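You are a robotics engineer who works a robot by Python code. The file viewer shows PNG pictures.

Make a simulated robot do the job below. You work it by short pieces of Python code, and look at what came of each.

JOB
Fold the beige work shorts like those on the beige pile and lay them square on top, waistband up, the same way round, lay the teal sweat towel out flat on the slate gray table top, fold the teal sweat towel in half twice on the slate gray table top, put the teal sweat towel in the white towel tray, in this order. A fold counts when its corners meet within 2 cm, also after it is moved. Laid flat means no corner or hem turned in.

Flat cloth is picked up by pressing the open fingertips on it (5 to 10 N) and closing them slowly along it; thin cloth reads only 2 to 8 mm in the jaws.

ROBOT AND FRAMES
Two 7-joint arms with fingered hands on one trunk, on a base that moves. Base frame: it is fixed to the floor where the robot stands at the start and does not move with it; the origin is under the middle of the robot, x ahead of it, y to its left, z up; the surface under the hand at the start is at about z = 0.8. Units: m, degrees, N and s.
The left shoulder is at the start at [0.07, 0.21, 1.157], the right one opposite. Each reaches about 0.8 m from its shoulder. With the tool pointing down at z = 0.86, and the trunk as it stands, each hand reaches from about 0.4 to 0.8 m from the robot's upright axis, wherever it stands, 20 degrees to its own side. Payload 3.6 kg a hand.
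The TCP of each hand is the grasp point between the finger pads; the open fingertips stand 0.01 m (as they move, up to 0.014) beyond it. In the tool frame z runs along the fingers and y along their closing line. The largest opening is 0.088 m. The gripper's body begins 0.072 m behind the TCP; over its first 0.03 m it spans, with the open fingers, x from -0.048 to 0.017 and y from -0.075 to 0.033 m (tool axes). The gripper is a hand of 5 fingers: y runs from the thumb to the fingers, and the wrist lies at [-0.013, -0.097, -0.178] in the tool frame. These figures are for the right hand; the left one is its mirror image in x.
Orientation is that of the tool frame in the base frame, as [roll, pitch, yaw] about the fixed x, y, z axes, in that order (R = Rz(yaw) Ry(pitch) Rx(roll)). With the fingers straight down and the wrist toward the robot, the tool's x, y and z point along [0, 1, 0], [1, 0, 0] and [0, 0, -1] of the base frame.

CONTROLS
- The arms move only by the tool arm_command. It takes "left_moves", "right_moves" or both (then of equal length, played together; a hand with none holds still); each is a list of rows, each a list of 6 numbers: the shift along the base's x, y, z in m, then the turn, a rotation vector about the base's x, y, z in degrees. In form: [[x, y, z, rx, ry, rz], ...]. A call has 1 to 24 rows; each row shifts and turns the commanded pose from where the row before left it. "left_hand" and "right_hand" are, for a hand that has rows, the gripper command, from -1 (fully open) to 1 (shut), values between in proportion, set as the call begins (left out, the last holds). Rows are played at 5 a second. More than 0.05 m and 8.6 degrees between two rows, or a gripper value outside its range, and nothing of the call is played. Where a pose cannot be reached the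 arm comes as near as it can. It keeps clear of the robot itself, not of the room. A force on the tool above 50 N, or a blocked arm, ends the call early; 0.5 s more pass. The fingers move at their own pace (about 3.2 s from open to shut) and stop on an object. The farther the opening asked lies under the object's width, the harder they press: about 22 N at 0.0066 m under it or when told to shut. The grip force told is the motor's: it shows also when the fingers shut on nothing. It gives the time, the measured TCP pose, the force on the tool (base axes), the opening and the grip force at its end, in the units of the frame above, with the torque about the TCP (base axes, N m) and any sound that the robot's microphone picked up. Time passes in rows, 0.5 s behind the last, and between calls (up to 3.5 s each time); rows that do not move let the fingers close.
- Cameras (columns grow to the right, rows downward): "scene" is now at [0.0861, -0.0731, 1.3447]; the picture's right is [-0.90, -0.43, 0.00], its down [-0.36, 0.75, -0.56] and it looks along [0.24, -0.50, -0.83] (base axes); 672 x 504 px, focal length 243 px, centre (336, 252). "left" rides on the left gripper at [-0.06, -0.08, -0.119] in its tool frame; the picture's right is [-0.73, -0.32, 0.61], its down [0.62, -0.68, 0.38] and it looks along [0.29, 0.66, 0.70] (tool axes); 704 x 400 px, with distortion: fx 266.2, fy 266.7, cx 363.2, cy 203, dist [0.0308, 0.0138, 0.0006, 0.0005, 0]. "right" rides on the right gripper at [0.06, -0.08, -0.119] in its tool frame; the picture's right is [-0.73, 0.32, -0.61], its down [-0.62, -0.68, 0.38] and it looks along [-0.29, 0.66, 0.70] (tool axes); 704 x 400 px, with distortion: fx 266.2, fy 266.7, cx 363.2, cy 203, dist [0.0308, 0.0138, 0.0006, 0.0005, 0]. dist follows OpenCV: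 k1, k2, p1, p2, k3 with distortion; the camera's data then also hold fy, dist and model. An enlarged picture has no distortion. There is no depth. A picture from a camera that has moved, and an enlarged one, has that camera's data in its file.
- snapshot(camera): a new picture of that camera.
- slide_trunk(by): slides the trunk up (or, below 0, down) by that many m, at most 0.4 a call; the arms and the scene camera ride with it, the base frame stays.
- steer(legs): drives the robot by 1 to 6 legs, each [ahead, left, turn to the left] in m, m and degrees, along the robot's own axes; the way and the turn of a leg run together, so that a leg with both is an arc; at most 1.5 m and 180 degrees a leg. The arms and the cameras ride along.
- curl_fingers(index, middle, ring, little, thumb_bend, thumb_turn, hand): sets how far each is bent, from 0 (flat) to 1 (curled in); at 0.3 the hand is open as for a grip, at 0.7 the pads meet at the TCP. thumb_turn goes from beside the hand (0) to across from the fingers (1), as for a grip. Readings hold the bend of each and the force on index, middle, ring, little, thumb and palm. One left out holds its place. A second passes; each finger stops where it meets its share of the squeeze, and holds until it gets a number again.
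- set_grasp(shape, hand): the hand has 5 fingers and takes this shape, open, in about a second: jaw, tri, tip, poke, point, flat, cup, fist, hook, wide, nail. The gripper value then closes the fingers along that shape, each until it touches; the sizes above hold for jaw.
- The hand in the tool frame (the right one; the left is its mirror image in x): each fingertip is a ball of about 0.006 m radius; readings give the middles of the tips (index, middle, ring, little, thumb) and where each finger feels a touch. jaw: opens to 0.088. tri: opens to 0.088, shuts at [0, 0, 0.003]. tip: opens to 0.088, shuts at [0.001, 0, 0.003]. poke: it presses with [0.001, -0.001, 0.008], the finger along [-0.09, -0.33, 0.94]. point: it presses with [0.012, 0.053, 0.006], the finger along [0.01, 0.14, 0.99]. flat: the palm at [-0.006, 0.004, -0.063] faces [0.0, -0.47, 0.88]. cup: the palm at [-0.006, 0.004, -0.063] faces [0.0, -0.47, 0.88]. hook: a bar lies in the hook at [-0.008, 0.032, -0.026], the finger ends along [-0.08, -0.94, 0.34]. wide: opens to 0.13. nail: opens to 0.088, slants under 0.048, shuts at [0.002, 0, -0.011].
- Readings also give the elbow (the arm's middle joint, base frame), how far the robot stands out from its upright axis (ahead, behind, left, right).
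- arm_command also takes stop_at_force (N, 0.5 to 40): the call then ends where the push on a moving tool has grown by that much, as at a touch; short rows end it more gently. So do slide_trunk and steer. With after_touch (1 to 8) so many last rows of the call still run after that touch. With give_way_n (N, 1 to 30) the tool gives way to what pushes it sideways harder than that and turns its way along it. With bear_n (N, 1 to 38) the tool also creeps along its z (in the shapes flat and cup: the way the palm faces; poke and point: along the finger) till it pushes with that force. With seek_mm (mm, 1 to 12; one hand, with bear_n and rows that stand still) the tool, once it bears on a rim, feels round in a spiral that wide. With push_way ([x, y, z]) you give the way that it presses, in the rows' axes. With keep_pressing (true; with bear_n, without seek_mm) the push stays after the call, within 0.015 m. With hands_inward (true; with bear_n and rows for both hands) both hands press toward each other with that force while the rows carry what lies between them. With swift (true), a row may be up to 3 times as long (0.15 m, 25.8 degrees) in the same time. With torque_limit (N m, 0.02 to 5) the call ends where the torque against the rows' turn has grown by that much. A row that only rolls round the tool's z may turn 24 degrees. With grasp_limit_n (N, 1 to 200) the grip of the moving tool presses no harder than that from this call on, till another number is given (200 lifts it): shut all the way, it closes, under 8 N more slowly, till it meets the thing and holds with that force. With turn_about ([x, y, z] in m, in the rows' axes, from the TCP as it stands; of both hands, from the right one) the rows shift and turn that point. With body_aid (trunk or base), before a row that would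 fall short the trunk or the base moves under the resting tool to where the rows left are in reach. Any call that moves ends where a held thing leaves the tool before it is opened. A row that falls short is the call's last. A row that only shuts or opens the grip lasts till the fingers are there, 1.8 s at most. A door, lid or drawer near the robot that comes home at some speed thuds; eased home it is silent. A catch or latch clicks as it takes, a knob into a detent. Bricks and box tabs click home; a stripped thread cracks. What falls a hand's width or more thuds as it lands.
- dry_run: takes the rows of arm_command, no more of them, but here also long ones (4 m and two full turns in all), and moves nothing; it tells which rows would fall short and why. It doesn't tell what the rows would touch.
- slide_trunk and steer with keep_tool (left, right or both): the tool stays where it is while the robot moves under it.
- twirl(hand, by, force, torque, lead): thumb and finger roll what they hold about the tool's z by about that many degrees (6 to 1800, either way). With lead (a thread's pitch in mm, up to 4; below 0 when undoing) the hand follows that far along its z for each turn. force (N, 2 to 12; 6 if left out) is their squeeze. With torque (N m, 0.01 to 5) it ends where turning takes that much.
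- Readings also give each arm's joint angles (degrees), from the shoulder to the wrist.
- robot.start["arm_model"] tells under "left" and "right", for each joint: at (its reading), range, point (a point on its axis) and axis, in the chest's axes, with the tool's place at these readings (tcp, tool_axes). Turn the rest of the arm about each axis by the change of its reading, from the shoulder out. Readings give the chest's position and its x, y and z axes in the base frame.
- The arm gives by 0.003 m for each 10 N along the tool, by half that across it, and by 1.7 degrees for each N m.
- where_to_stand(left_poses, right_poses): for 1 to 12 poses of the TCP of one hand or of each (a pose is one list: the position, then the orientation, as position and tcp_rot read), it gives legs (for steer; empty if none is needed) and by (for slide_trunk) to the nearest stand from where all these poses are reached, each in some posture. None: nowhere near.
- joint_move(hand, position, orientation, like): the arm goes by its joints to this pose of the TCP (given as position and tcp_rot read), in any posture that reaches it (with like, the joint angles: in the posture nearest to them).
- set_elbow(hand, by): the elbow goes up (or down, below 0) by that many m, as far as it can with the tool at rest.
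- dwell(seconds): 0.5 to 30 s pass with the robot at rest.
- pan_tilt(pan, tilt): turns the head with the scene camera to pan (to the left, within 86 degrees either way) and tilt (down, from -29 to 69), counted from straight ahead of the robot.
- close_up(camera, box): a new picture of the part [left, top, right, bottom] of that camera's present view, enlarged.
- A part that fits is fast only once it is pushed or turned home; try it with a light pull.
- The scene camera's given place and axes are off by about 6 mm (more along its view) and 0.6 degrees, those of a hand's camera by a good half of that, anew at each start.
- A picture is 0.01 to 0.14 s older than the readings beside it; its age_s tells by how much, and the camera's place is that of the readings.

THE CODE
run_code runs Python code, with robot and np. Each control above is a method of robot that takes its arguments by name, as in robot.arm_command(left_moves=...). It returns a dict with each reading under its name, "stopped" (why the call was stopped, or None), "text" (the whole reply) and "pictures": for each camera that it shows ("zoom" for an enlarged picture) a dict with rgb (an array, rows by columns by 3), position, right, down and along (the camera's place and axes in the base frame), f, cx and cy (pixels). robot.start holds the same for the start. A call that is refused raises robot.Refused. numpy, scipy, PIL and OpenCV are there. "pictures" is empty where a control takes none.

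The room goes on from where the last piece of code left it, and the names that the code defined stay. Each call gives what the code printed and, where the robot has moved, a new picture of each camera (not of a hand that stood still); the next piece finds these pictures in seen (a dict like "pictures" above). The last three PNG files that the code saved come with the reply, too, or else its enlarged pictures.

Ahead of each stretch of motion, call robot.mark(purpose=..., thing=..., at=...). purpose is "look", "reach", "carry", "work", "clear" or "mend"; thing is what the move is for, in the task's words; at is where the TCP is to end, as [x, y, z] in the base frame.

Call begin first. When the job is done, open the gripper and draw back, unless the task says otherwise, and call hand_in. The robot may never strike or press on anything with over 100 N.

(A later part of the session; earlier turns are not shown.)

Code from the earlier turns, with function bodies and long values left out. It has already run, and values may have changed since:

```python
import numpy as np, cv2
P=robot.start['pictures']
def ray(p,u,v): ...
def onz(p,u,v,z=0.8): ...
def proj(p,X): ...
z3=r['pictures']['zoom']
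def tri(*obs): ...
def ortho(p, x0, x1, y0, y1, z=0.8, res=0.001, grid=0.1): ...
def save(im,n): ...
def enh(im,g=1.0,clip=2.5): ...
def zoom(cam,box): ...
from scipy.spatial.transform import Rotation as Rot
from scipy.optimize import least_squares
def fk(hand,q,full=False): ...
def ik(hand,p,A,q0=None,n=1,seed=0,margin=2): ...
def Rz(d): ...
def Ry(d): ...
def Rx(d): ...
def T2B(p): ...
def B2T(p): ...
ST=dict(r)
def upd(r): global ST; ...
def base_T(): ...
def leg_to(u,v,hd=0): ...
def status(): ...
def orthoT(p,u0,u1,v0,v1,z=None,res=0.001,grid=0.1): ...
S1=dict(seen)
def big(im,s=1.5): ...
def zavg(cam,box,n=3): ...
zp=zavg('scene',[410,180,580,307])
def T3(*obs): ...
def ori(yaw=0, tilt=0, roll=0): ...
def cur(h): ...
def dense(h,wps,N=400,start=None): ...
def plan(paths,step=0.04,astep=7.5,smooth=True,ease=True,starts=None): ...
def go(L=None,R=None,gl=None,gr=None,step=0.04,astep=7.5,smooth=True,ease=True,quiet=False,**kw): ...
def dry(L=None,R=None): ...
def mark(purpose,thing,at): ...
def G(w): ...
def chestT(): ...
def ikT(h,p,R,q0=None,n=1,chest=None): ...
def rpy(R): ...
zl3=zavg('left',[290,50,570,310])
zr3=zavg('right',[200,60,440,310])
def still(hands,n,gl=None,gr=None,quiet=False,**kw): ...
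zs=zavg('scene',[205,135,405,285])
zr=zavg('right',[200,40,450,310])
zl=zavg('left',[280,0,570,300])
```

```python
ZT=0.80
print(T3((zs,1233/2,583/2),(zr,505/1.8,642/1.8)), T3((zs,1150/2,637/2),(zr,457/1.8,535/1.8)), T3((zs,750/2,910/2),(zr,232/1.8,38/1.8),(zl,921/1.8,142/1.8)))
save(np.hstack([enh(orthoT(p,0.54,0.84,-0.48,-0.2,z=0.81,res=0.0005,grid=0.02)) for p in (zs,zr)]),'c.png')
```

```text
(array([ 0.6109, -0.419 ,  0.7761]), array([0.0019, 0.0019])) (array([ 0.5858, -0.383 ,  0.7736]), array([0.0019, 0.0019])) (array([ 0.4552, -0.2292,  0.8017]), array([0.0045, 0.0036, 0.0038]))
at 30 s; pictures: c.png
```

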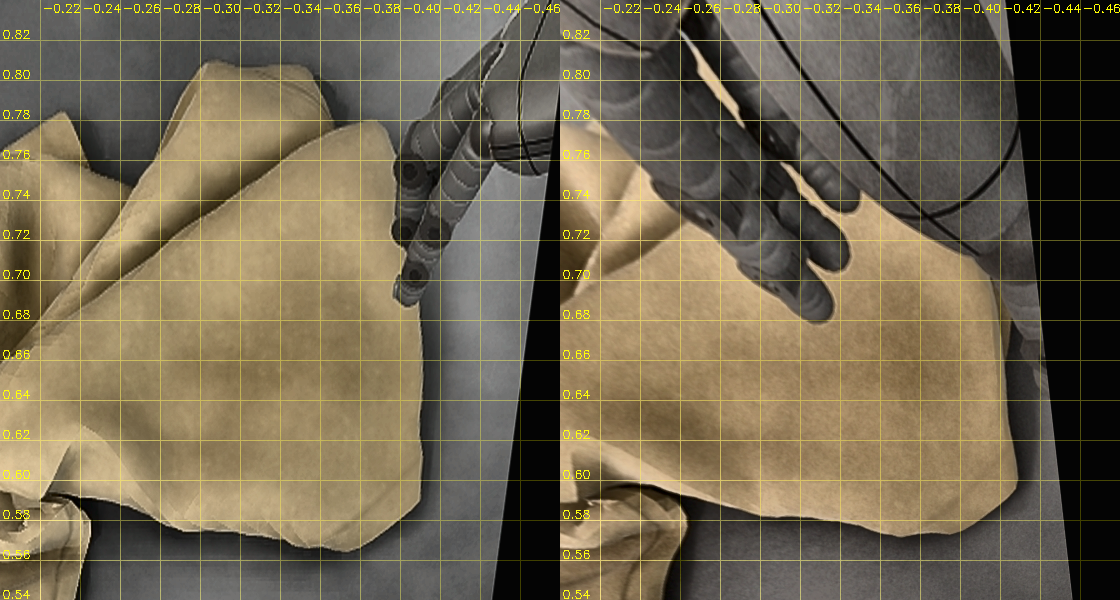

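```python
def tipsB(h):
    R=Rot.from_euler('xyz',ST[h+'_tcp_rot'],degrees=True).as_matrix()
    return np.array(ST[h+'_position'])+np.array(ST[h+'_fingertips'])@R.T
def tipzoom(cam,h,half=28,s=1.0,idx=(0,1,2,3,4)):
    p=seen[cam] if cam in seen else robot.snapshot(camera=cam)['pictures'][cam]
    uv,_=proj(p,tipsB(h)[list(idx)]); c=(uv.min(0)+uv.max(0))/2; hw=max(half,(uv.max(0)-uv.min(0)).max()/2+15)
    z=zavg(cam,[c[0]-hw,c[1]-hw,c[0]+hw,c[1]+hw],2)
    im=np.ascontiguousarray(np.clip((z['rgb']/255.)**0.6*255,0,255).astype(np.uint8))
    uv,d=proj(z,tipsB(h))
    for a,dd in zip(uv,d): cv2.circle(im,(int(round(a[0])),int(round(a[1]))),int(0.006/dd*z['f']),(255,0,0),1)
    print(cam,h,np.round(uv,1).tolist())
    return z,im
c1,i1=tipzoom('scene','right'); c2,i2=tipzoom('scene','left'); c3,i3=tipzoom('right','right'); c4,i4=tipzoom('left','left',half=40)
save(np.hstack([i1,i2]),'a.png'); save(np.hstack([i3,i4]),'b.png')
TB={'right':tipsB('right'),'left':tipsB('left')}
```

```text
scene right [[211.6, 303.0], [222.7, 258.1], [240.2, 213.9], [255.9, 152.6], [471.3, 356.3]]
scene left [[410.3, 304.9], [383.7, 268.8], [316.1, 238.2], [264.0, 187.0], [363.1, 320.7]]
right right [[314.2, 47.1], [369.1, 77.5], [422.1, 108.5], [495.1, 121.6], [211.5, 354.1]]
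left left [[490.4, 115.8], [416.5, 162.0], [329.1, 248.0], [217.2, 286.4], [489.3, 198.9]]
at 30 s; pictures: a.png, b.png
```

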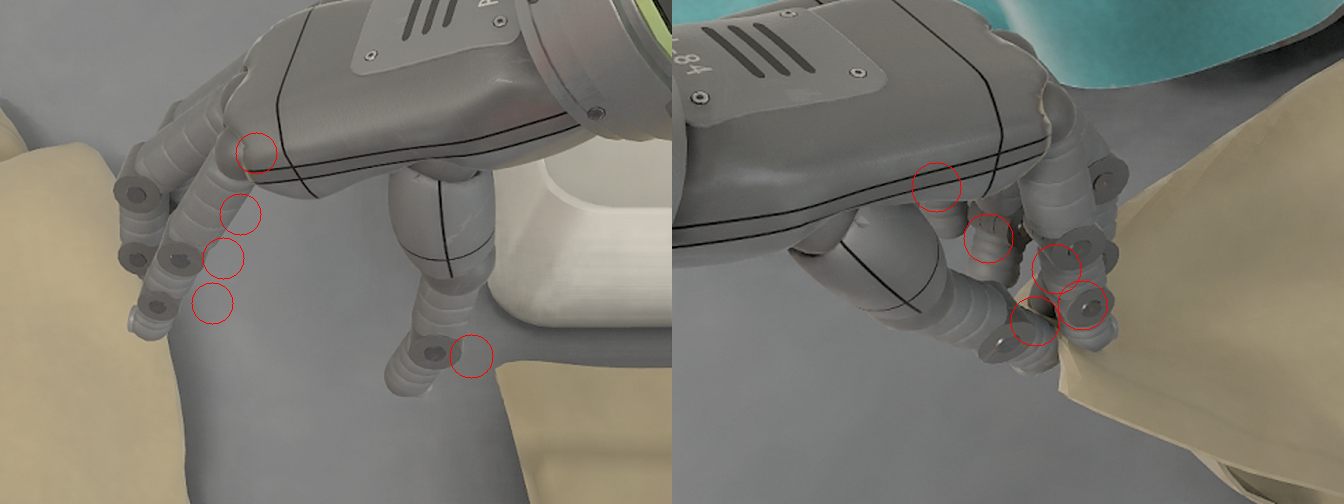

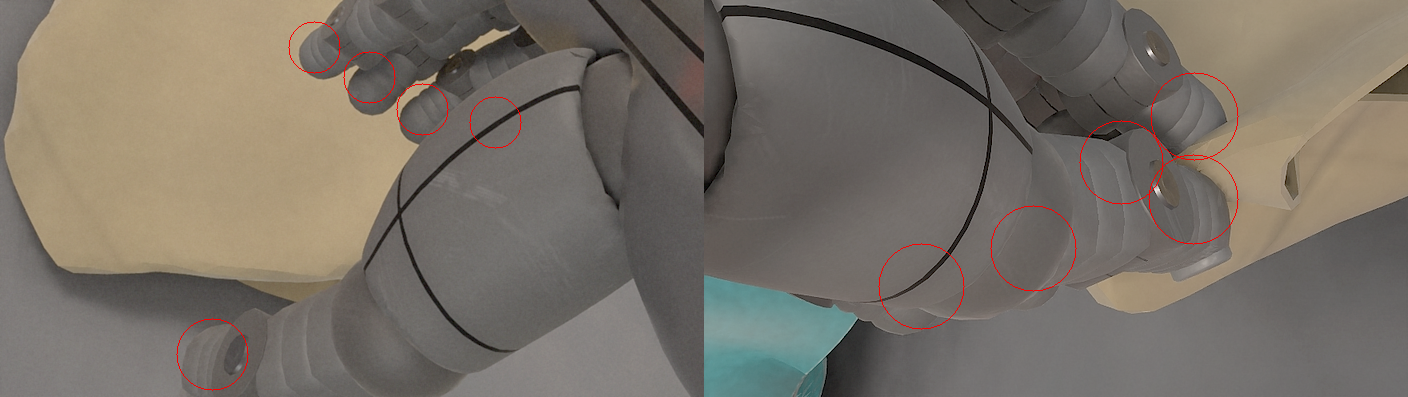

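```python
CAL={k:np.zeros(6) for k in('scene','left','right')}
def corr(p,cam,c=None):
    c=CAL[cam] if c is None else c
    M=np.array([p['right'],p['down'],p['along']]).T
    q=dict(p); q['position']=np.array(p['position'])+M@c[:3]; M2=M@Rot.from_rotvec(c[3:]).as_matrix()
    q['right'],q['down'],q['along']=M2.T; return q
print(c1['along'],seen['scene']['along'],c1['cx'],c1['cy'],c1['f'])
tl=np.array([[-0.0052,0.0281,0.0028],[0.009,0.0296,0.0032]])
Rl=Rot.from_euler('xyz',[180,0.2,28.1],degrees=True).as_matrix(); tl=T2B([0.6193,-0.2029,0.8911])+tl@Rl.T
KN=[('scene',c1,(149,319),TB['right'][0],.001),('scene',c1,(408,372),TB['right'][4],.001),('scene',c2,(421,328),TB['left'][0],.001),('scene',c2,(361,350),TB['left'][4],.0015),
    ('right',c3,(322,56),TB['right'][0],.001),('right',c3,(372,91),TB['right'][1],.001),('right',c3,(424,119),TB['right'][2],.001),('right',c3,(212,368),TB['right'][4],.002),
    ('left',c4,(484,118),TB['left'][0],.001),('left',zl3,(245,252),tl[0],.001),('left',zl3,(220,271),tl[1],.001)]
FR=[([('scene',zs,(750/2,910/2)),('right',zr,(232/1.8,38/1.8)),('left',zl,(921/1.8,142/1.8))],0.803),
    ([('left',zl3,(747/2,601/2)),('right',zr3,(586/2,153/2)),('scene',S1['scene'],(317.7,216.3))],0.803),
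    ([('left',zl3,(994/2,102/2)),('right',zr3,(458/2,554/2)),('scene',S1['scene'],(371.8,227.2))],None),
    ([('scene',zs,(1233/2,583/2)),('right',zr,(505/1.8,642/1.8))],None),
    ([('scene',P['scene'],(14.5,243)),('left',P['left'],(383,122)),('scene',S1['scene'],(184.5,121.3))],0.80),
    ([('scene',z3,(581,67)),('left',P['left'],(660,161)),('right',P['right'],(244,99))],None)]
# pile corners from the two top-down pictures
def o2pix(p,c,r): return tuple(proj(p,T2B([0.74-r*0.0006,-0.47-c*0.0006,0.81]))[0][0])
for (a,b) in [((83,105),(772-667,101)),((403,102),(1102-667,104)),((563,219),(1268-667,226)),((588,243),(1297-667,252)),((556,546),(1249-667,568)),((289,56),(988-667,53)),((446,56),(1160-667,56))]:
    FR.append(([('scene',zp,o2pix(zp,*a)),('right',S1['right'],o2pix(S1['right'],*b))],None))
def calib():
    X0=[tri(*[(p,*uv) for c,p,uv in o])[0] for o,z in FR]
    def res(x):
        C={k:x[6*i:6*i+6] for i,k in enumerate(CAL)}; out=[]
        def e(c,p,uv,X,s):
            q=corr(p,c,C[c]); a,d=proj(q,X); return (a[0]-uv)/q['f']*d[0]/s
        for c,p,uv,X,s in KN: out+=list(e(c,p,uv,X,s))
        for j,(o,z) in enumerate(FR):
            X=x[18+3*j:21+3*j]
            for c,p,uv in o: out+=list(e(c,p,uv,X,max(0.001,0.5/p['f']*np.linalg.norm(X0[j]-p['position']))))
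            if z: out.append((X[2]-z)/0.002)
        for k in CAL:
            s=1 if k=='scene' else 0.55
            out+=list(C[k]/(s*np.array([.005,.005,.012,.008,.008,.008])))
        return np.array(out)
    r=least_squares(res,np.r_[np.zeros(18),np.ravel(X0)],loss='soft_l1')
    for i,k in enumerate(CAL): CAL[k]=r.x[6*i:6*i+6]; print(k,CAL[k][:3]*1000,np.degrees(CAL[k][3:]))
    print(np.round(r.fun,1)); print(np.round([B2T(x) for x in r.x[18:].reshape(-1,3)],4))
calib()
```

```text
[ 0.4469 -0.1347 -0.8844] [ 0.4469 -0.1347 -0.8844] -238.2 826.2 2010.4
scene [  4.3772  -0.5668 -21.4829] [0.0645 0.3971 0.667 ]
left [ 1.4821 -0.5168  2.0156] [0.0066 0.1134 0.0085]
right [-1.6037 -2.6217 -4.6634] [0.0797 0.1264 0.0349]
[ 2.9  1.1 -0.  -0.  -1.6 -0.4  1.3 -1.3 -0.6  0.7  0.2 -0.6  0.1 -0.1
  0.9 -0.7 -0.8  0.6  0.5 -0.2  0.7 -0.5 -0.1 -0.3 -0.3  0.1  0.   0.2
  0.4  0.  -0.2 -0.1  0.1 -0.4 -0.1 -0.  -0.5  0.  -0.7 -0.1  0.1 -0.1
 -0.  -0.  -0.   0.   0.7  0.  -0.2 -0.  -0.4 -0.3 -0.1 -0.3  1.2  0.3
  0.1  0.9 -0.2 -0.  -0.1 -0.1  0.1  0.   0.3  0.2 -0.2 -0.  -0.1 -0.1
  0.1  0.   0.2  0.1 -0.2 -0.1 -0.1 -0.   0.1  0.  -0.1 -0.1  0.1 -0.
  0.   0.  -0.   0.9 -0.1 -1.8  0.1  0.9  1.5  0.5 -0.2  0.3  0.   0.4
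  0.  -0.6 -1.  -0.7  0.3  0.5  0.1]
[[ 0.4534 -0.2313  0.8038]
 [ 0.6169 -0.2325  0.803 ]
 [ 0.5756 -0.3803  0.807 ]
 [ 0.5959 -0.4259  0.8048]
 [ 1.0499  0.2603  0.7998]
 [ 0.6852 -0.0887  0.8043]
 [ 0.6698 -0.5335  0.8242]
 [ 0.6671 -0.7261  0.826 ]
 [ 0.5961 -0.8228  0.8252]
 [ 0.5832 -0.841   0.8219]
 [ 0.3959 -0.8096  0.8312]
 [ 0.6987 -0.6596  0.8233]
 [ 0.7043 -0.7618  0.8157]]
at 30 s; pictures: none, as the robot has not moved
```

```python
_zavg=zavg
def zavg(cam,box,n=2): return corr(_zavg(cam,box,n),cam)
def pic(cam): return corr(robot.snapshot(camera=cam)['pictures'][cam],cam)
def zoomT(cam,u0,u1,v0,v1,z=0.80,n=2,z2=None):
    p=pic(cam); pts=[T2B([u,v,zz]) for u in(u0,u1) for v in(v0,v1) for zz in(z,z2 or z)]
    uv,d=proj(p,np.array(pts)); H,W=p['rgb'].shape[:2]
    lo=np.clip(uv.min(0),0,[W-20,H-20]); hi=np.clip(uv.max(0),lo+20,[W,H])
    return zavg(cam,[lo[0],lo[1],hi[0],hi[1]],n)
def held(h):
    t=np.array(ST[h+'_fingertips']); return 'gap %.4f/%.4f grip %.1f'%(t[0,1]-t[4,1],t[1,1]-t[4,1],ST[h+'_grasp_force'])
pr=[0.612,-0.390]
mark('mend','beige work shorts',pr+[0.815])
r=go(R=[([0.61,-0.395,0.87],ori(62)),(pr+[0.822],ori(60))],gr=G(0.05),step=0.018,quiet=True)
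r=still('r',6,bear_n=7)
r=still('r',9,gr=1,bear_n=6); print(held('right'))
```

```text
["right joints allow a turn about the tool's z of: [0.0, -90.0]"]
["right joints allow a turn about the tool's z of: [0.0, -90.0]"]
t 33.9 base T [ 0.097 -0.27   0.344] chest z 1.1565 stopped None
  left T [ 0.4892 -0.0197  0.8999] rot [179.9, -0.1, 33.0] F [0.0, -1.0, 0.0] w 0.0 g 22.7 ff [0.1, 0.1, 0.0, 0.1, 0.0, 0.0] q [105.5, 86.6, -123.4, 133.7, 70.3, -39.9, 12.2]
  right T [ 0.6121 -0.3899  0.8204] rot [179.7, 0.2, 133.1] F [0.3, -0.1, 5.3] w 0.0492 g 0.1 ff [0.0, 0.0, 0.1, 0.0, 0.1, 0.0] q [82.8, 45.9, -109.3, 98.5, 85.9, -29.5, -8.2]
["right joints allow a turn about the tool's z of: [0.0, -90.0]"]
t 38.3 base T [ 0.097 -0.27   0.344] chest z 1.1565 stopped None
  left T [ 0.4891 -0.0196  0.9   ] rot [179.9, -0.1, 33.0] F [0.3, -0.9, -0.1] w 0.0 g 22.5 ff [0.1, 0.1, 0.1, 0.1, 0.0, 0.1] q [105.5, 86.6, -123.4, 133.7, 70.4, -39.9, 12.2]
  right T [ 0.6122 -0.3892  0.818 ] rot [180.0, 0.1, 133.1] F [0.4, 0.0, 6.2] w 0.0 g 22.4 ff [0.0, 0.0, 0.0, 0.0, 0.0, 0.0] q [82.5, 45.5, -109.1, 98.0, 85.9, -29.7, -8.3]
gap 0.0150/0.0148 grip 22.4
at 38 s; pictures: scene, right
```

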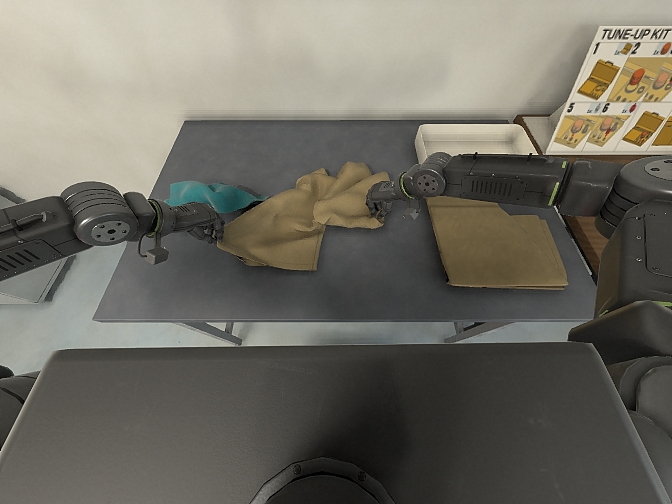

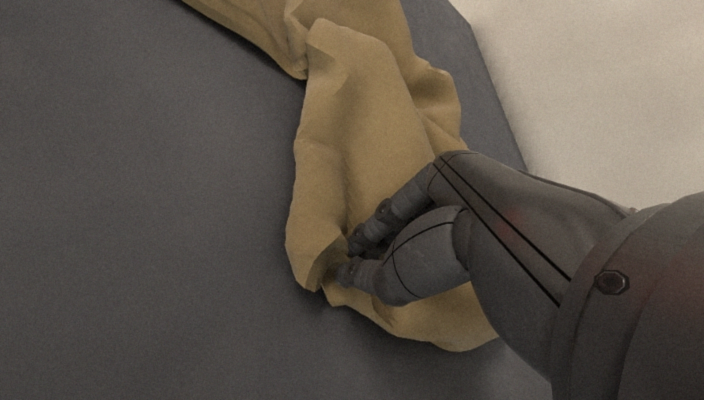

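```python
Lp=[([0.53,-0.04,1.08],ori(-35,15)),([0.56,-0.05,1.33],ori(-30,45))]
Rp=[([0.58,-0.45,1.05],ori(45,15)),([0.56,-0.49,1.33],ori(30,45))]
r=dry(Lp,Rp)
print(ikT('left',*Lp[1]),ikT('right',*Rp[1]))
```

```text
every row is in reach
left fingertips at the last pose, as now bent (base frame): [[0.521, -0.218, 1.33], [0.532, -0.209, 1.33], [0.538, -0.194, 1.33], [0.544, -0.18, 1.337], [0.521, -0.209, 1.322]]
right fingertips at the last pose, as now bent (base frame): [[0.397, -0.625, 1.327], [0.4, -0.638, 1.327], [0.4, -0.654, 1.326], [0.396, -0.668, 1.335], [0.387, -0.632, 1.316]]
(np.float64(0.0), array([112.,  76., -64., 121.,  88., -50.,  28.]), array([0.25, 0.23, 1.2 ])) (np.float64(0.0), array([112.,  77., -64., 121.,  89., -50.,  27.]), array([ 0.25, -0.77,  1.2 ]))
at 38 s; pictures: scene
```

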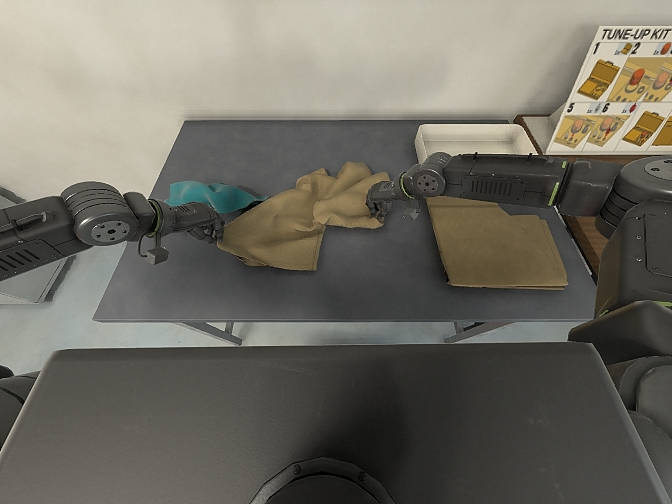

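```python
mark('work','beige work shorts',Lp[1][0])
r=go(Lp,Rp,step=0.035); print(held('left'),held('right'))
zs=zavg('scene',[150,0,520,278]); save(big(enh(zs['rgb']),1.8),'a.png')
```

```text
["left joints allow a turn about the tool's z of: [90.0, -80.0]", "right joints allow a turn about the tool's z of: [80.0, -80.0]"]
t 42.5 base T [ 0.097 -0.27   0.344] chest z 1.1578 stopped None
  left T [ 0.561  -0.0507  1.3297] rot [135.1, -0.1, 43.6] F [-1.0, -2.2, -0.7] w 0.0 g 22.2 ff [0.0, 0.0, 0.0, 0.0, 0.0, 0.0] q [133.7, 78.2, -88.3, 121.0, 90.8, -45.5, 28.2]
  right T [ 0.5599 -0.4909  1.3275] rot [135.1, -0.1, 103.3] F [2.2, 0.5, -0.1] w 0.0 g 22.2 ff [0.1, 0.0, 0.0, 0.0, 0.1, 0.0] q [124.0, 78.1, -78.1, 121.4, 90.1, -46.9, 28.1]
gap 0.0105/0.0127 grip 22.2 gap 0.0134/0.0155 grip 22.2
at 44 s; pictures: scene, right, left, a.png
```

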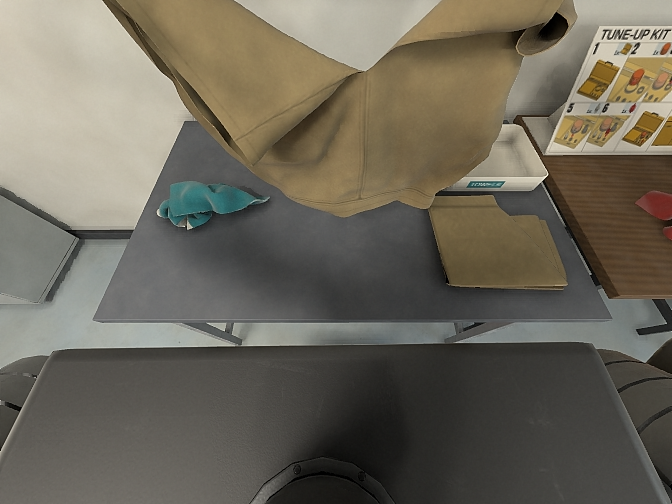

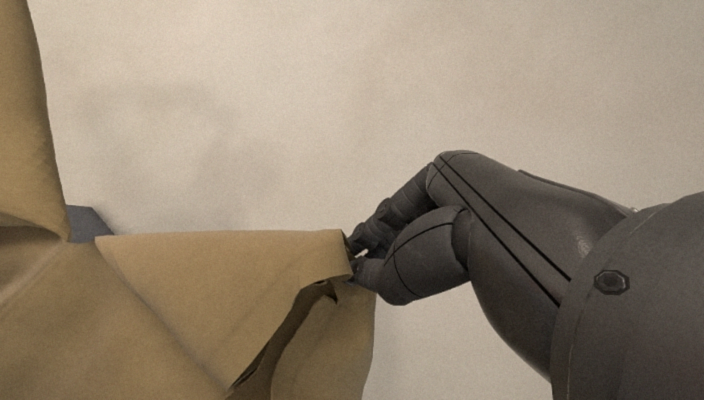

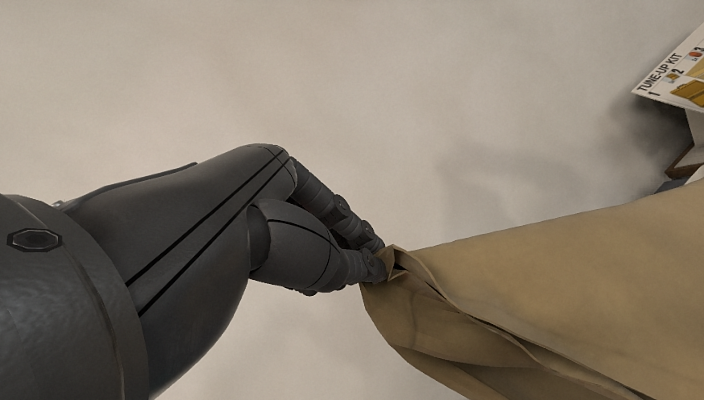

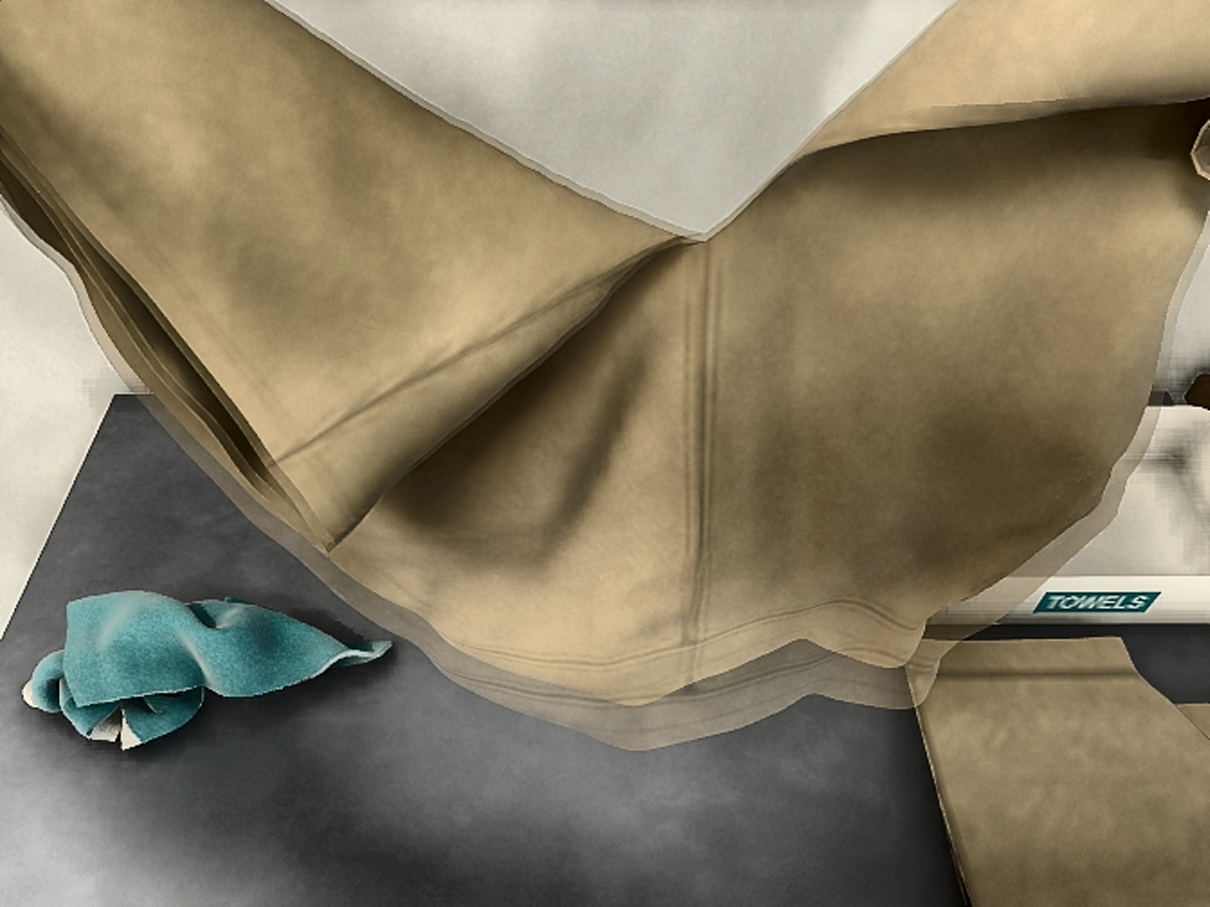

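```python
def onu(p,c,r,u):
    o,d=ray(p,c,r); o=B2T(o); d=B2T(d); return o+d*(u-o[0])/d[0]
def onzT(p,c,r,z=0.803): return B2T(onz(p,c,r,z))
s=pic('scene'); zs=zavg('scene',[150,0,520,278],1); save(big(enh(zs['rgb']),1.8),'a.png')
for n,uv in dict(crotch=(705,240),waist=(695,690),Binner=(330,550)).items(): print(n,onu(zs,uv[0]/1.8,uv[1]/1.8,0.56))
print(T3((s,364,71),(pic('right'),72,242)))
```

```text
crotch [ 0.56   -0.3193  1.1875]
waist [ 0.56   -0.3436  0.8981]
Binner [ 0.56   -0.1233  1.031 ]
(array([ 0.5715, -0.3183,  1.1845]), array([0.0004, 0.0004]))
at 49 s; pictures: a.png
```

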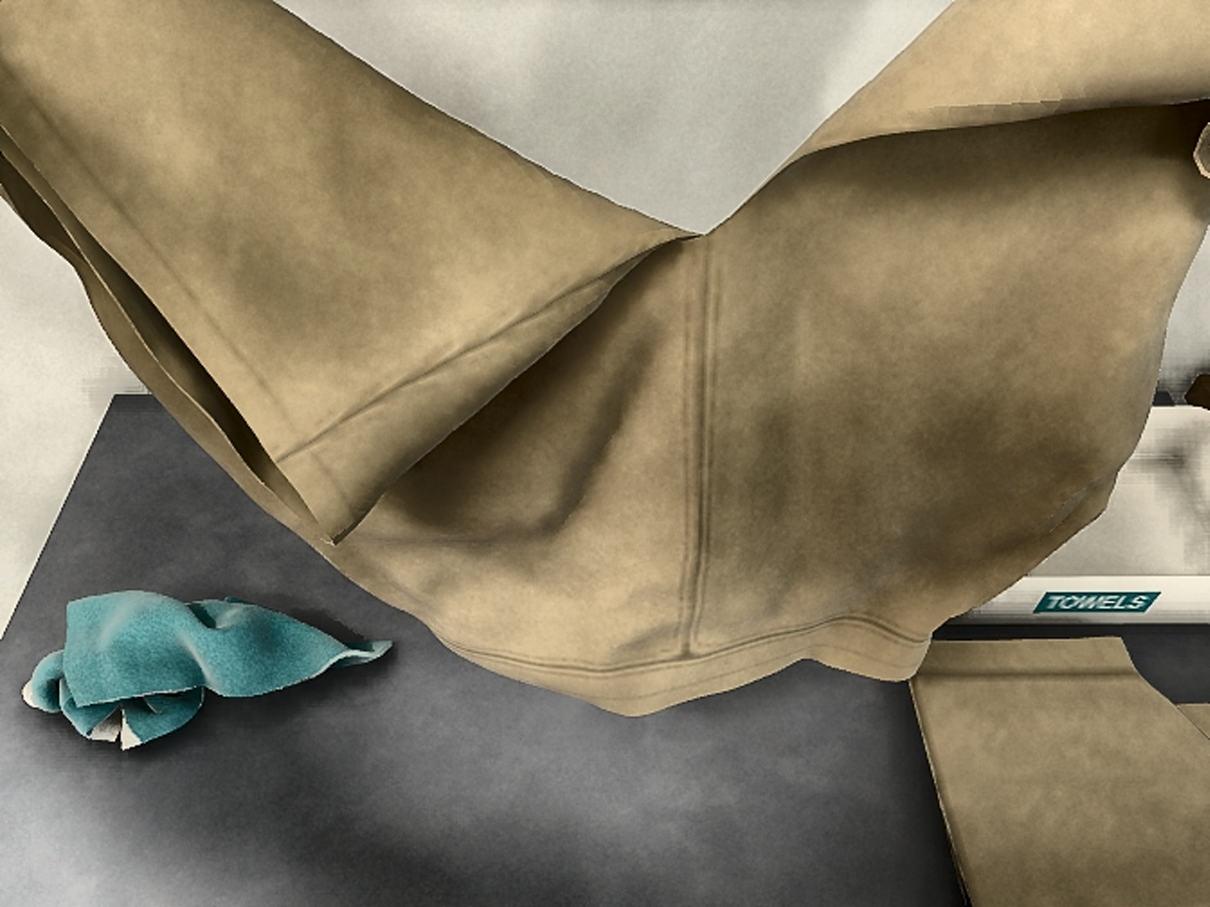

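```python
Lp=[([0.47,0.03,1.285],ori(-50,32)),([0.50,0.03,1.21],ori(-45,30)),([0.64,0.0,1.06],ori(-35,28)),([0.78,-0.06,0.93],ori(-25,28))]
Rp=[([0.47,-0.41,1.285],ori(60,32)),([0.50,-0.41,1.21],ori(52,30)),([0.64,-0.41,1.06],ori(35,28)),([0.78,-0.42,0.93],ori(25,28))]
r=dry(Lp,Rp)
```

```text
every row is in reach
left fingertips at the last pose, as now bent (base frame): [[0.729, -0.29, 0.928], [0.739, -0.28, 0.929], [0.744, -0.264, 0.93], [0.75, -0.252, 0.939], [0.726, -0.279, 0.924]]
right fingertips at the last pose, as now bent (base frame): [[0.63, -0.621, 0.928], [0.634, -0.637, 0.928], [0.623, -0.65, 0.929], [0.627, -0.663, 0.939], [0.618, -0.63, 0.924]]
at 52 s; pictures: scene
```

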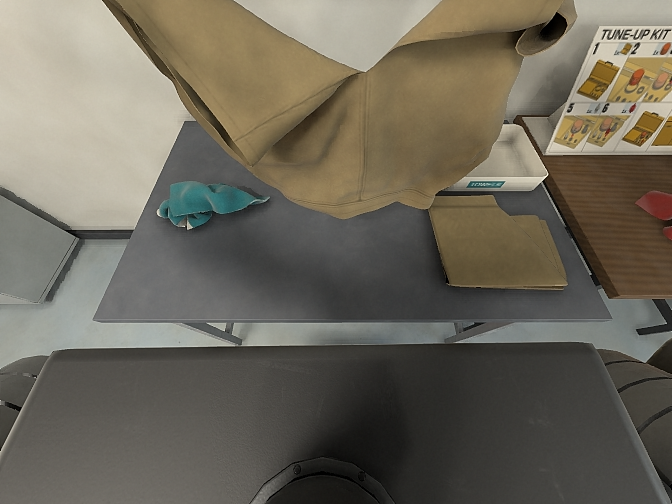

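```python
mark('work','beige work shorts',Lp[-1][0])
r=go(Lp,Rp,step=0.035); print(held('left'),held('right'))
zs=zoomT('scene',0.34,0.9,-0.55,0.12); save(big(enh(zs['rgb']),1.8),'a.png')
```

```text
["left joints allow a turn about the tool's z of: [0.0, -160.0]", "right joints allow a turn about the tool's z of: [70.0, -90.0]"]
t 56.9 base T [ 0.097 -0.27   0.344] chest z 1.1579 stopped None
  left T [ 0.7797 -0.0598  0.9306] rot [152.0, 0.0, 48.2] F [-0.2, -0.7, 0.0] w 0.0 g 21.6 ff [0.1, 0.0, 0.0, 0.1, 0.0, 0.0] q [80.8, 50.8, -96.9, 84.2, 46.5, -13.5, 42.0]
  right T [ 0.7799 -0.4195  0.9302] rot [152.0, 0.1, 98.4] F [1.5, 0.2, 0.6] w 0.0 g 22.1 ff [0.0, 0.0, 0.0, 0.0, 0.0, 0.1] q [77.5, 44.3, -92.1, 86.2, 32.8, -21.5, 54.2]
gap 0.0097/0.0119 grip 21.6 gap 0.0135/0.0150 grip 22.1
at 57 s; pictures: scene, right, left, a.png
```

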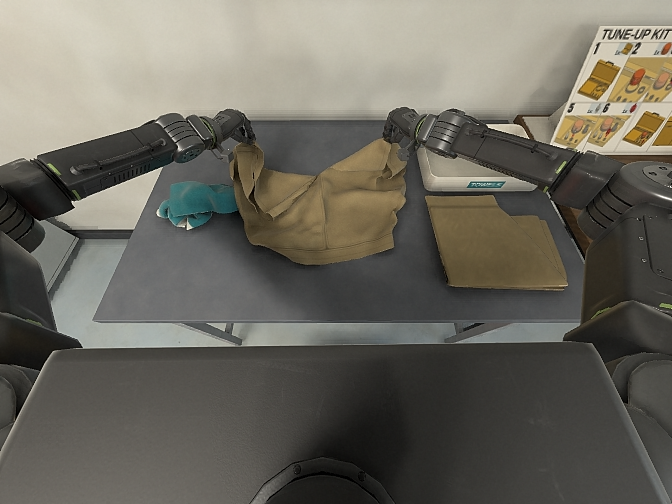

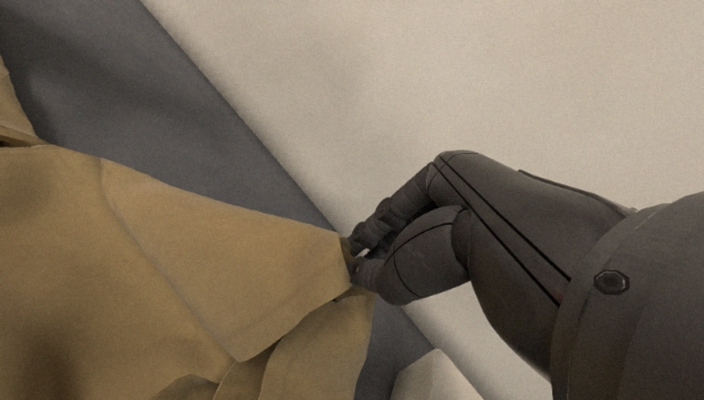

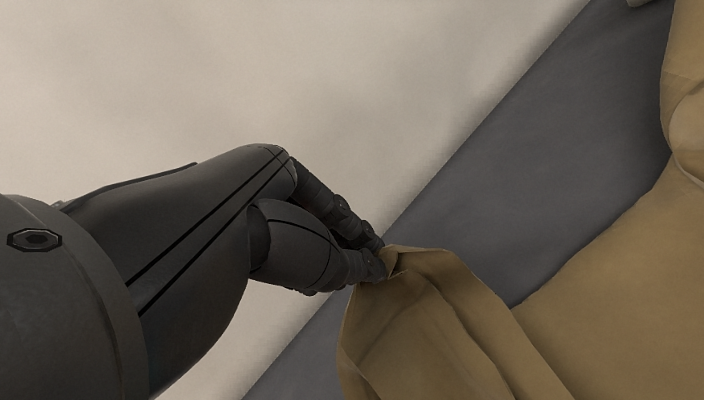

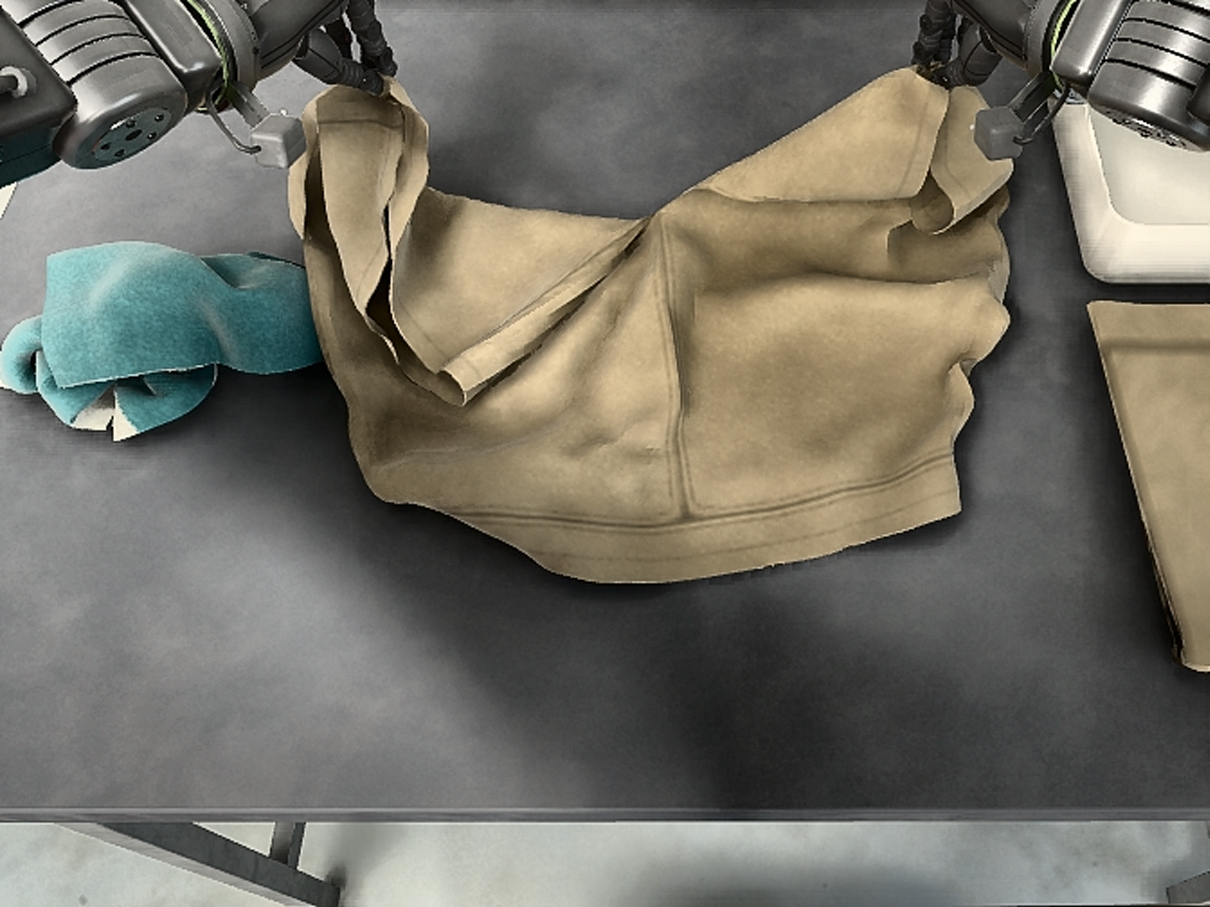

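```python
print(onzT(zs,960/1.8,512/1.8), onzT(zs,688/1.8,573/1.8), onzT(zs,450/1.8,515/1.8), onzT(zs,380/1.8,497/1.8))
mark('clear','beige work shorts',[0.78,-0.42,0.93])
r=still('r',3,gr=G(0.045),quiet=True)
mark('work','beige work shorts',[0.76,0.03,1.25])
r=go(L=[([0.77,0.0,1.08],ori(-25,35)),([0.76,0.03,1.25],ori(-25,45))],R=[([0.70,-0.44,0.99],ori(30,15)),([0.55,-0.44,0.93],ori(45,0))],step=0.035); print(held('left'))
zs=zoomT('scene',0.34,0.9,-0.55,0.12); save(big(enh(zs['rgb']),1.8),'a.png')
```

```text
[ 0.5166 -0.4311  0.803 ] [ 0.4759 -0.2581  0.803 ] [ 0.5186 -0.1069  0.803 ] [ 0.5323 -0.0605  0.803 ]
["right joints allow a turn about the tool's z of: [70.0, -90.0]"]
["left joints allow a turn about the tool's z of: [0.0, 0.0]", "right joints allow a turn about the tool's z of: [160.0, -120.0]"]
t 61.4 base T [ 0.097 -0.27   0.344] chest z 1.1564 stopped None
  left T [0.76   0.03   1.2502] rot [135.3, 0.2, 48.1] F [-0.7, -1.5, -1.4] w 0.0 g 21.5 ff [0.0, 0.1, 0.0, 0.0, 0.0, 0.0] q [117.2, 63.1, -99.9, 84.1, 109.7, -24.0, -8.6]
  right T [ 0.5496 -0.4403  0.9297] rot [-180.0, -0.2, 118.0] F [0.7, -0.5, 0.1] w 0.0444 g 0.0 ff [0.0, 0.0, 0.0, 0.0, 0.0, 0.0] q [103.9, 64.5, -115.8, 125.5, 73.2, -40.5, 23.0]
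gap 0.0105/0.0119 grip 21.5
at 62 s; pictures: scene, right, left, a.png
```

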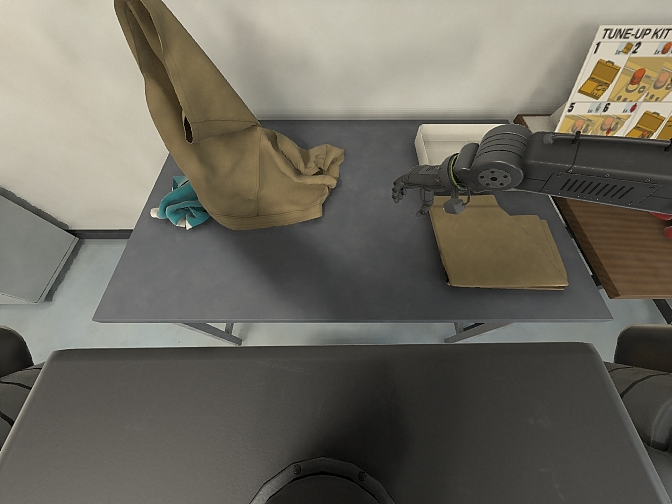

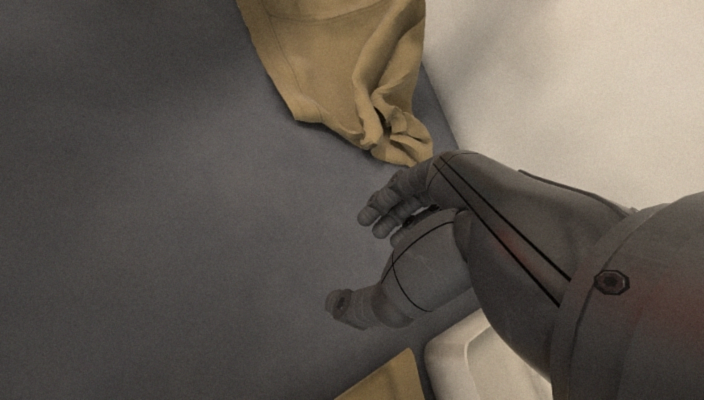

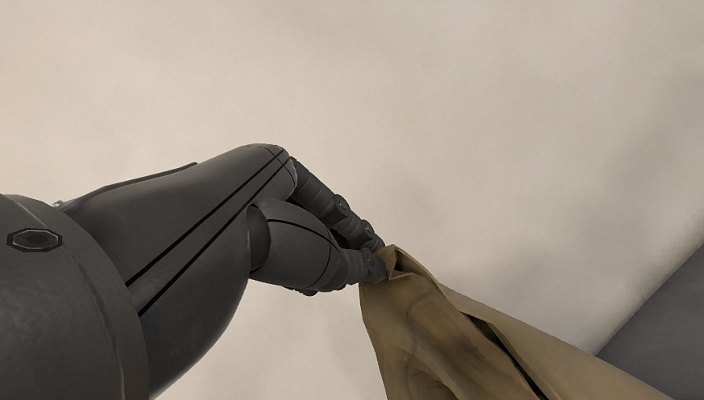

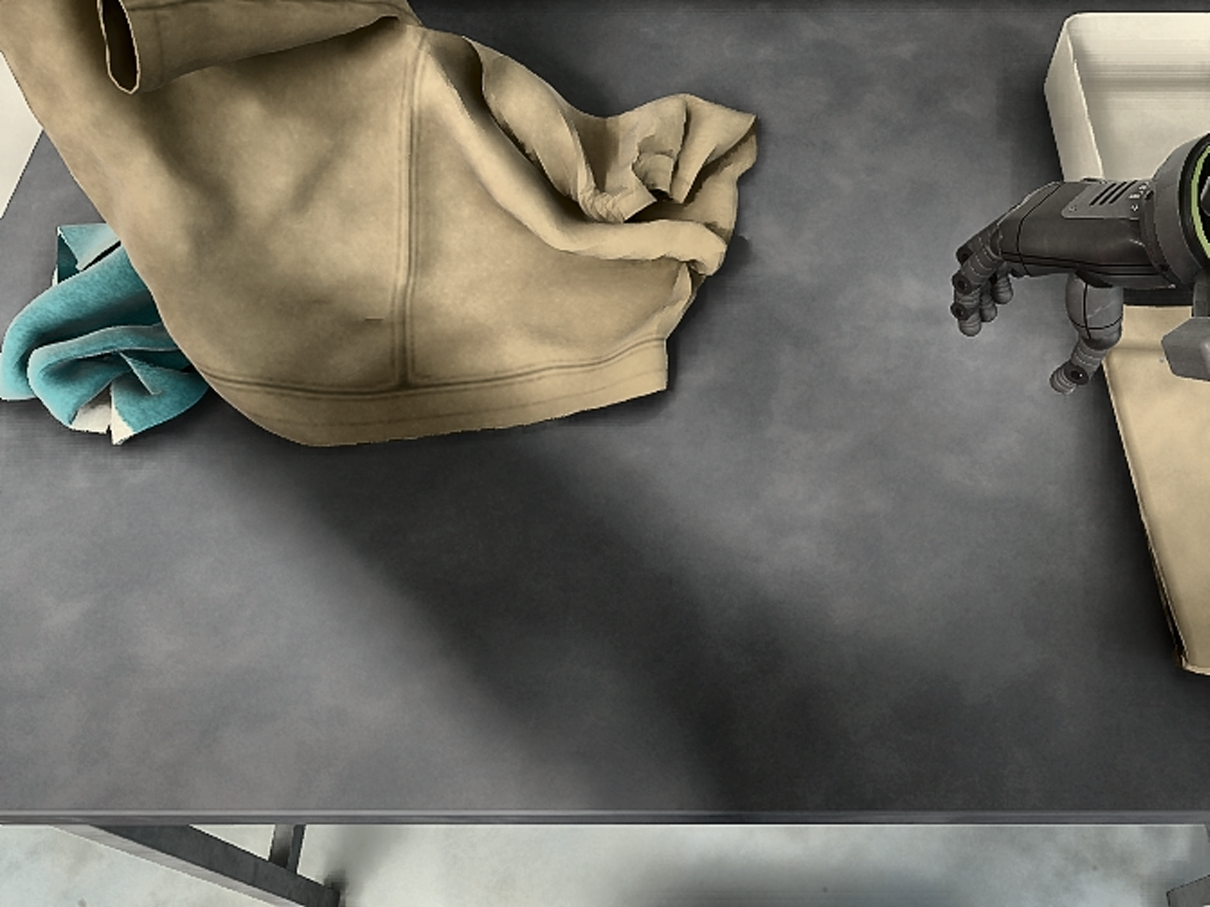

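```python
def show(cam,u0,u1,v0,v1,z=0.803,res=0.0005,grid=0.02,n=2):
    p=zoomT(cam,u0,u1,v0,v1,z,n); return enh(orthoT(p,u0,u1,v0,v1,z=z,res=res,grid=grid))
save(np.hstack([show('scene',0.54,0.76,-0.34,-0.1),show('right',0.54,0.76,-0.34,-0.1)]),'a.png')
zr=zavg('right',[220,0,460,180]); save(big(enh(zr['rgb']),1.8),'b.png')
```

```text
at 62 s; pictures: a.png, b.png
```

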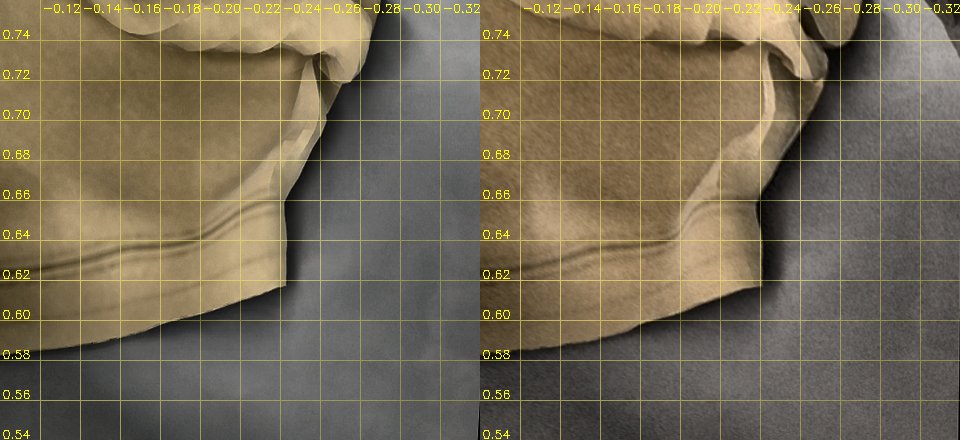

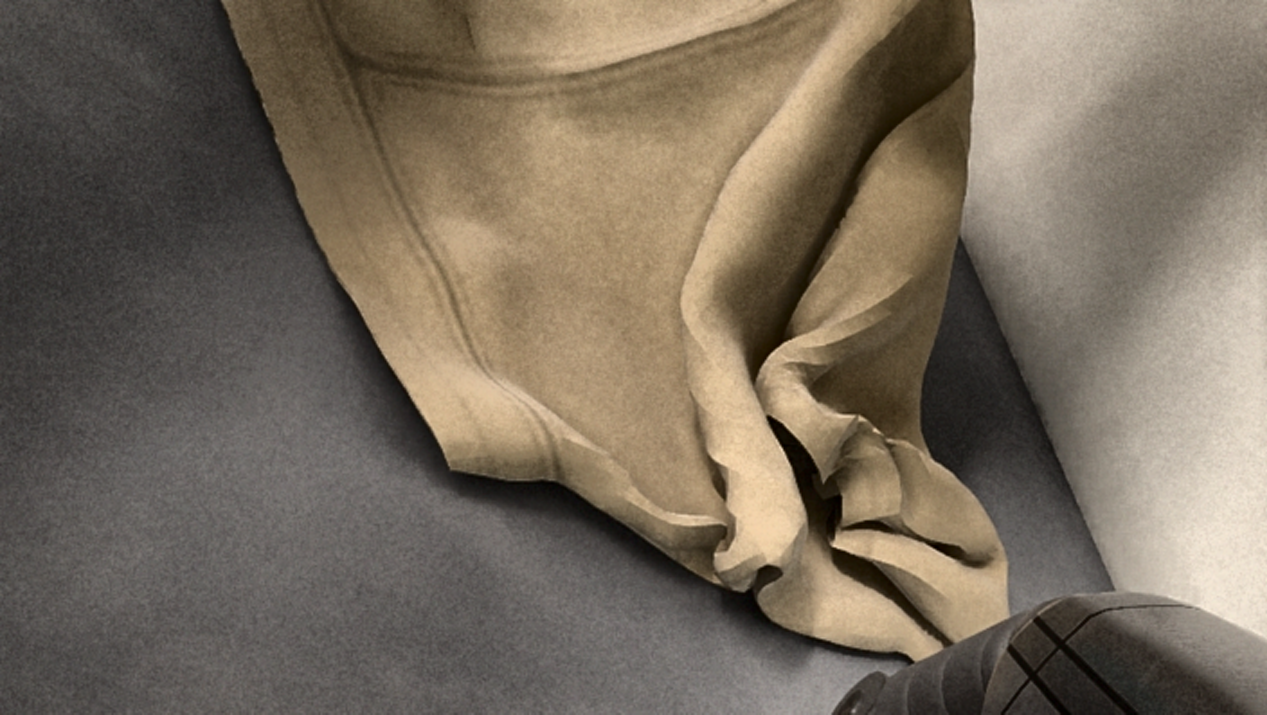

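```python
def pinch(hands,force=6,nb=5,nc=8):
    still(hands,nb,bear_n=force+1,quiet=True)
    print('pressed',[(h,np.round(cur({'l':'left','r':'right'}[h])[0],4),ST[{'l':'left','r':'right'}[h]+'_contact_force']) for h in hands])
    r=still(hands,nc,gl=1 if 'l' in hands else None,gr=1 if 'r' in hands else None,bear_n=force,quiet=True)
    for h in hands:
        H={'l':'left','r':'right'}[h]; print(H,np.round(cur(H)[0],4),ST[H+'_contact_force'],held(H))
    return r
pr=[0.631,-0.236]
mark('reach','beige work shorts',pr+[0.812])
r=go(R=[([0.615,-0.27,0.88],ori(65,4)),([0.631,-0.238,0.84],ori(72,5)),(pr+[0.816],ori(72,5))],gr=G(0.04),step=0.025,quiet=True)
r=pinch('r')
```

```text
["right joints allow a turn about the tool's z of: [0.0, -60.0]"]
["right joints allow a turn about the tool's z of: [0.0, -60.0]"]
pressed [('r', array([ 0.6319, -0.2356,  0.8117]), [0.2, -0.8, 7.8])]
["right joints allow a turn about the tool's z of: [0.0, -60.0]"]
right [ 0.6318 -0.235   0.8124] [-0.5, 0.8, 6.2] gap 0.0113/0.0100 grip 21.5
at 71 s; pictures: scene, right
```

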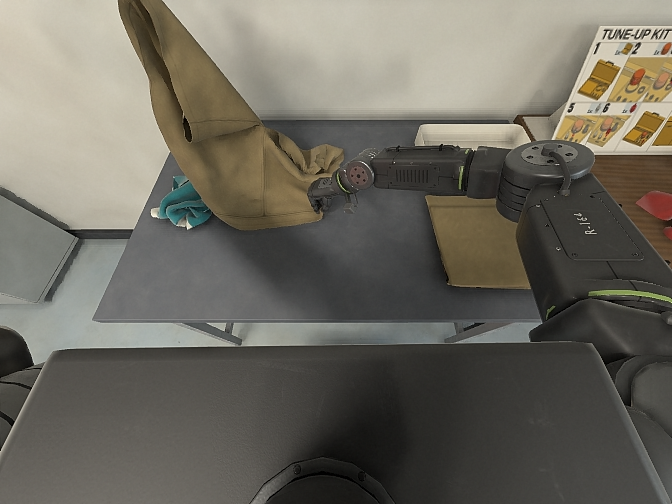

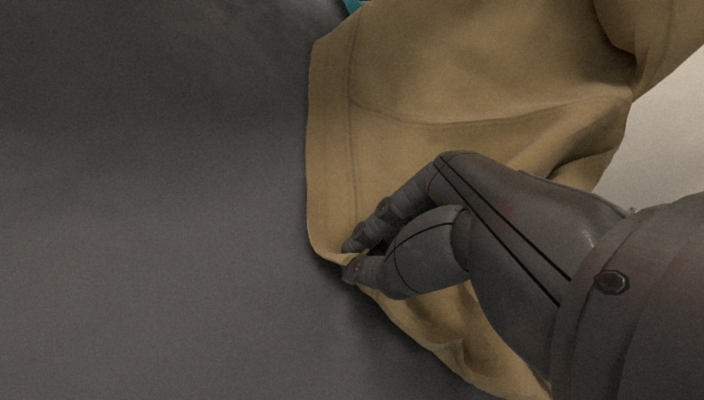

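```python
Rp=[([0.60,-0.28,0.90],ori(65,5)),([0.52,-0.49,1.06],ori(55,15))]
Lp=[([0.73,0.01,1.27],ori(-25,42)),([0.58,-0.02,1.28],ori(-30,40))]
mark('work','beige work shorts',Rp[-1][0])
r=go(Lp,Rp,step=0.035); print(held('left'),held('right'))
zs=zavg('scene',[130,20,500,298],1); save(big(enh(zs['rgb']),1.8),'a.png')
```

```text
["left joints allow a turn about the tool's z of: [80.0, -100.0]", "right joints allow a turn about the tool's z of: [170.0, -90.0]"]
t 74.6 base T [ 0.097 -0.27   0.344] chest z 1.16 stopped None
  left T [ 0.5804 -0.0214  1.2797] rot [140.0, -0.1, 43.5] F [-0.4, -2.1, -1.0] w 0.0 g 22.3 ff [0.1, 0.1, 0.0, 0.1, 0.0, 0.0] q [133.5, 82.0, -96.4, 119.8, 95.0, -43.2, 18.2]
  right T [ 0.5197 -0.4901  1.057 ] rot [165.3, -0.2, 128.6] F [1.1, 0.7, -0.6] w 0.0 g 22.0 ff [0.1, 0.1, 0.0, 0.0, 0.0, 0.0] q [106.8, 85.8, -98.0, 128.1, 110.6, -45.9, -18.0]
gap 0.0105/0.0119 grip 22.3 gap 0.0096/0.0093 grip 22.0
at 75 s; pictures: scene, right, left, a.png
```

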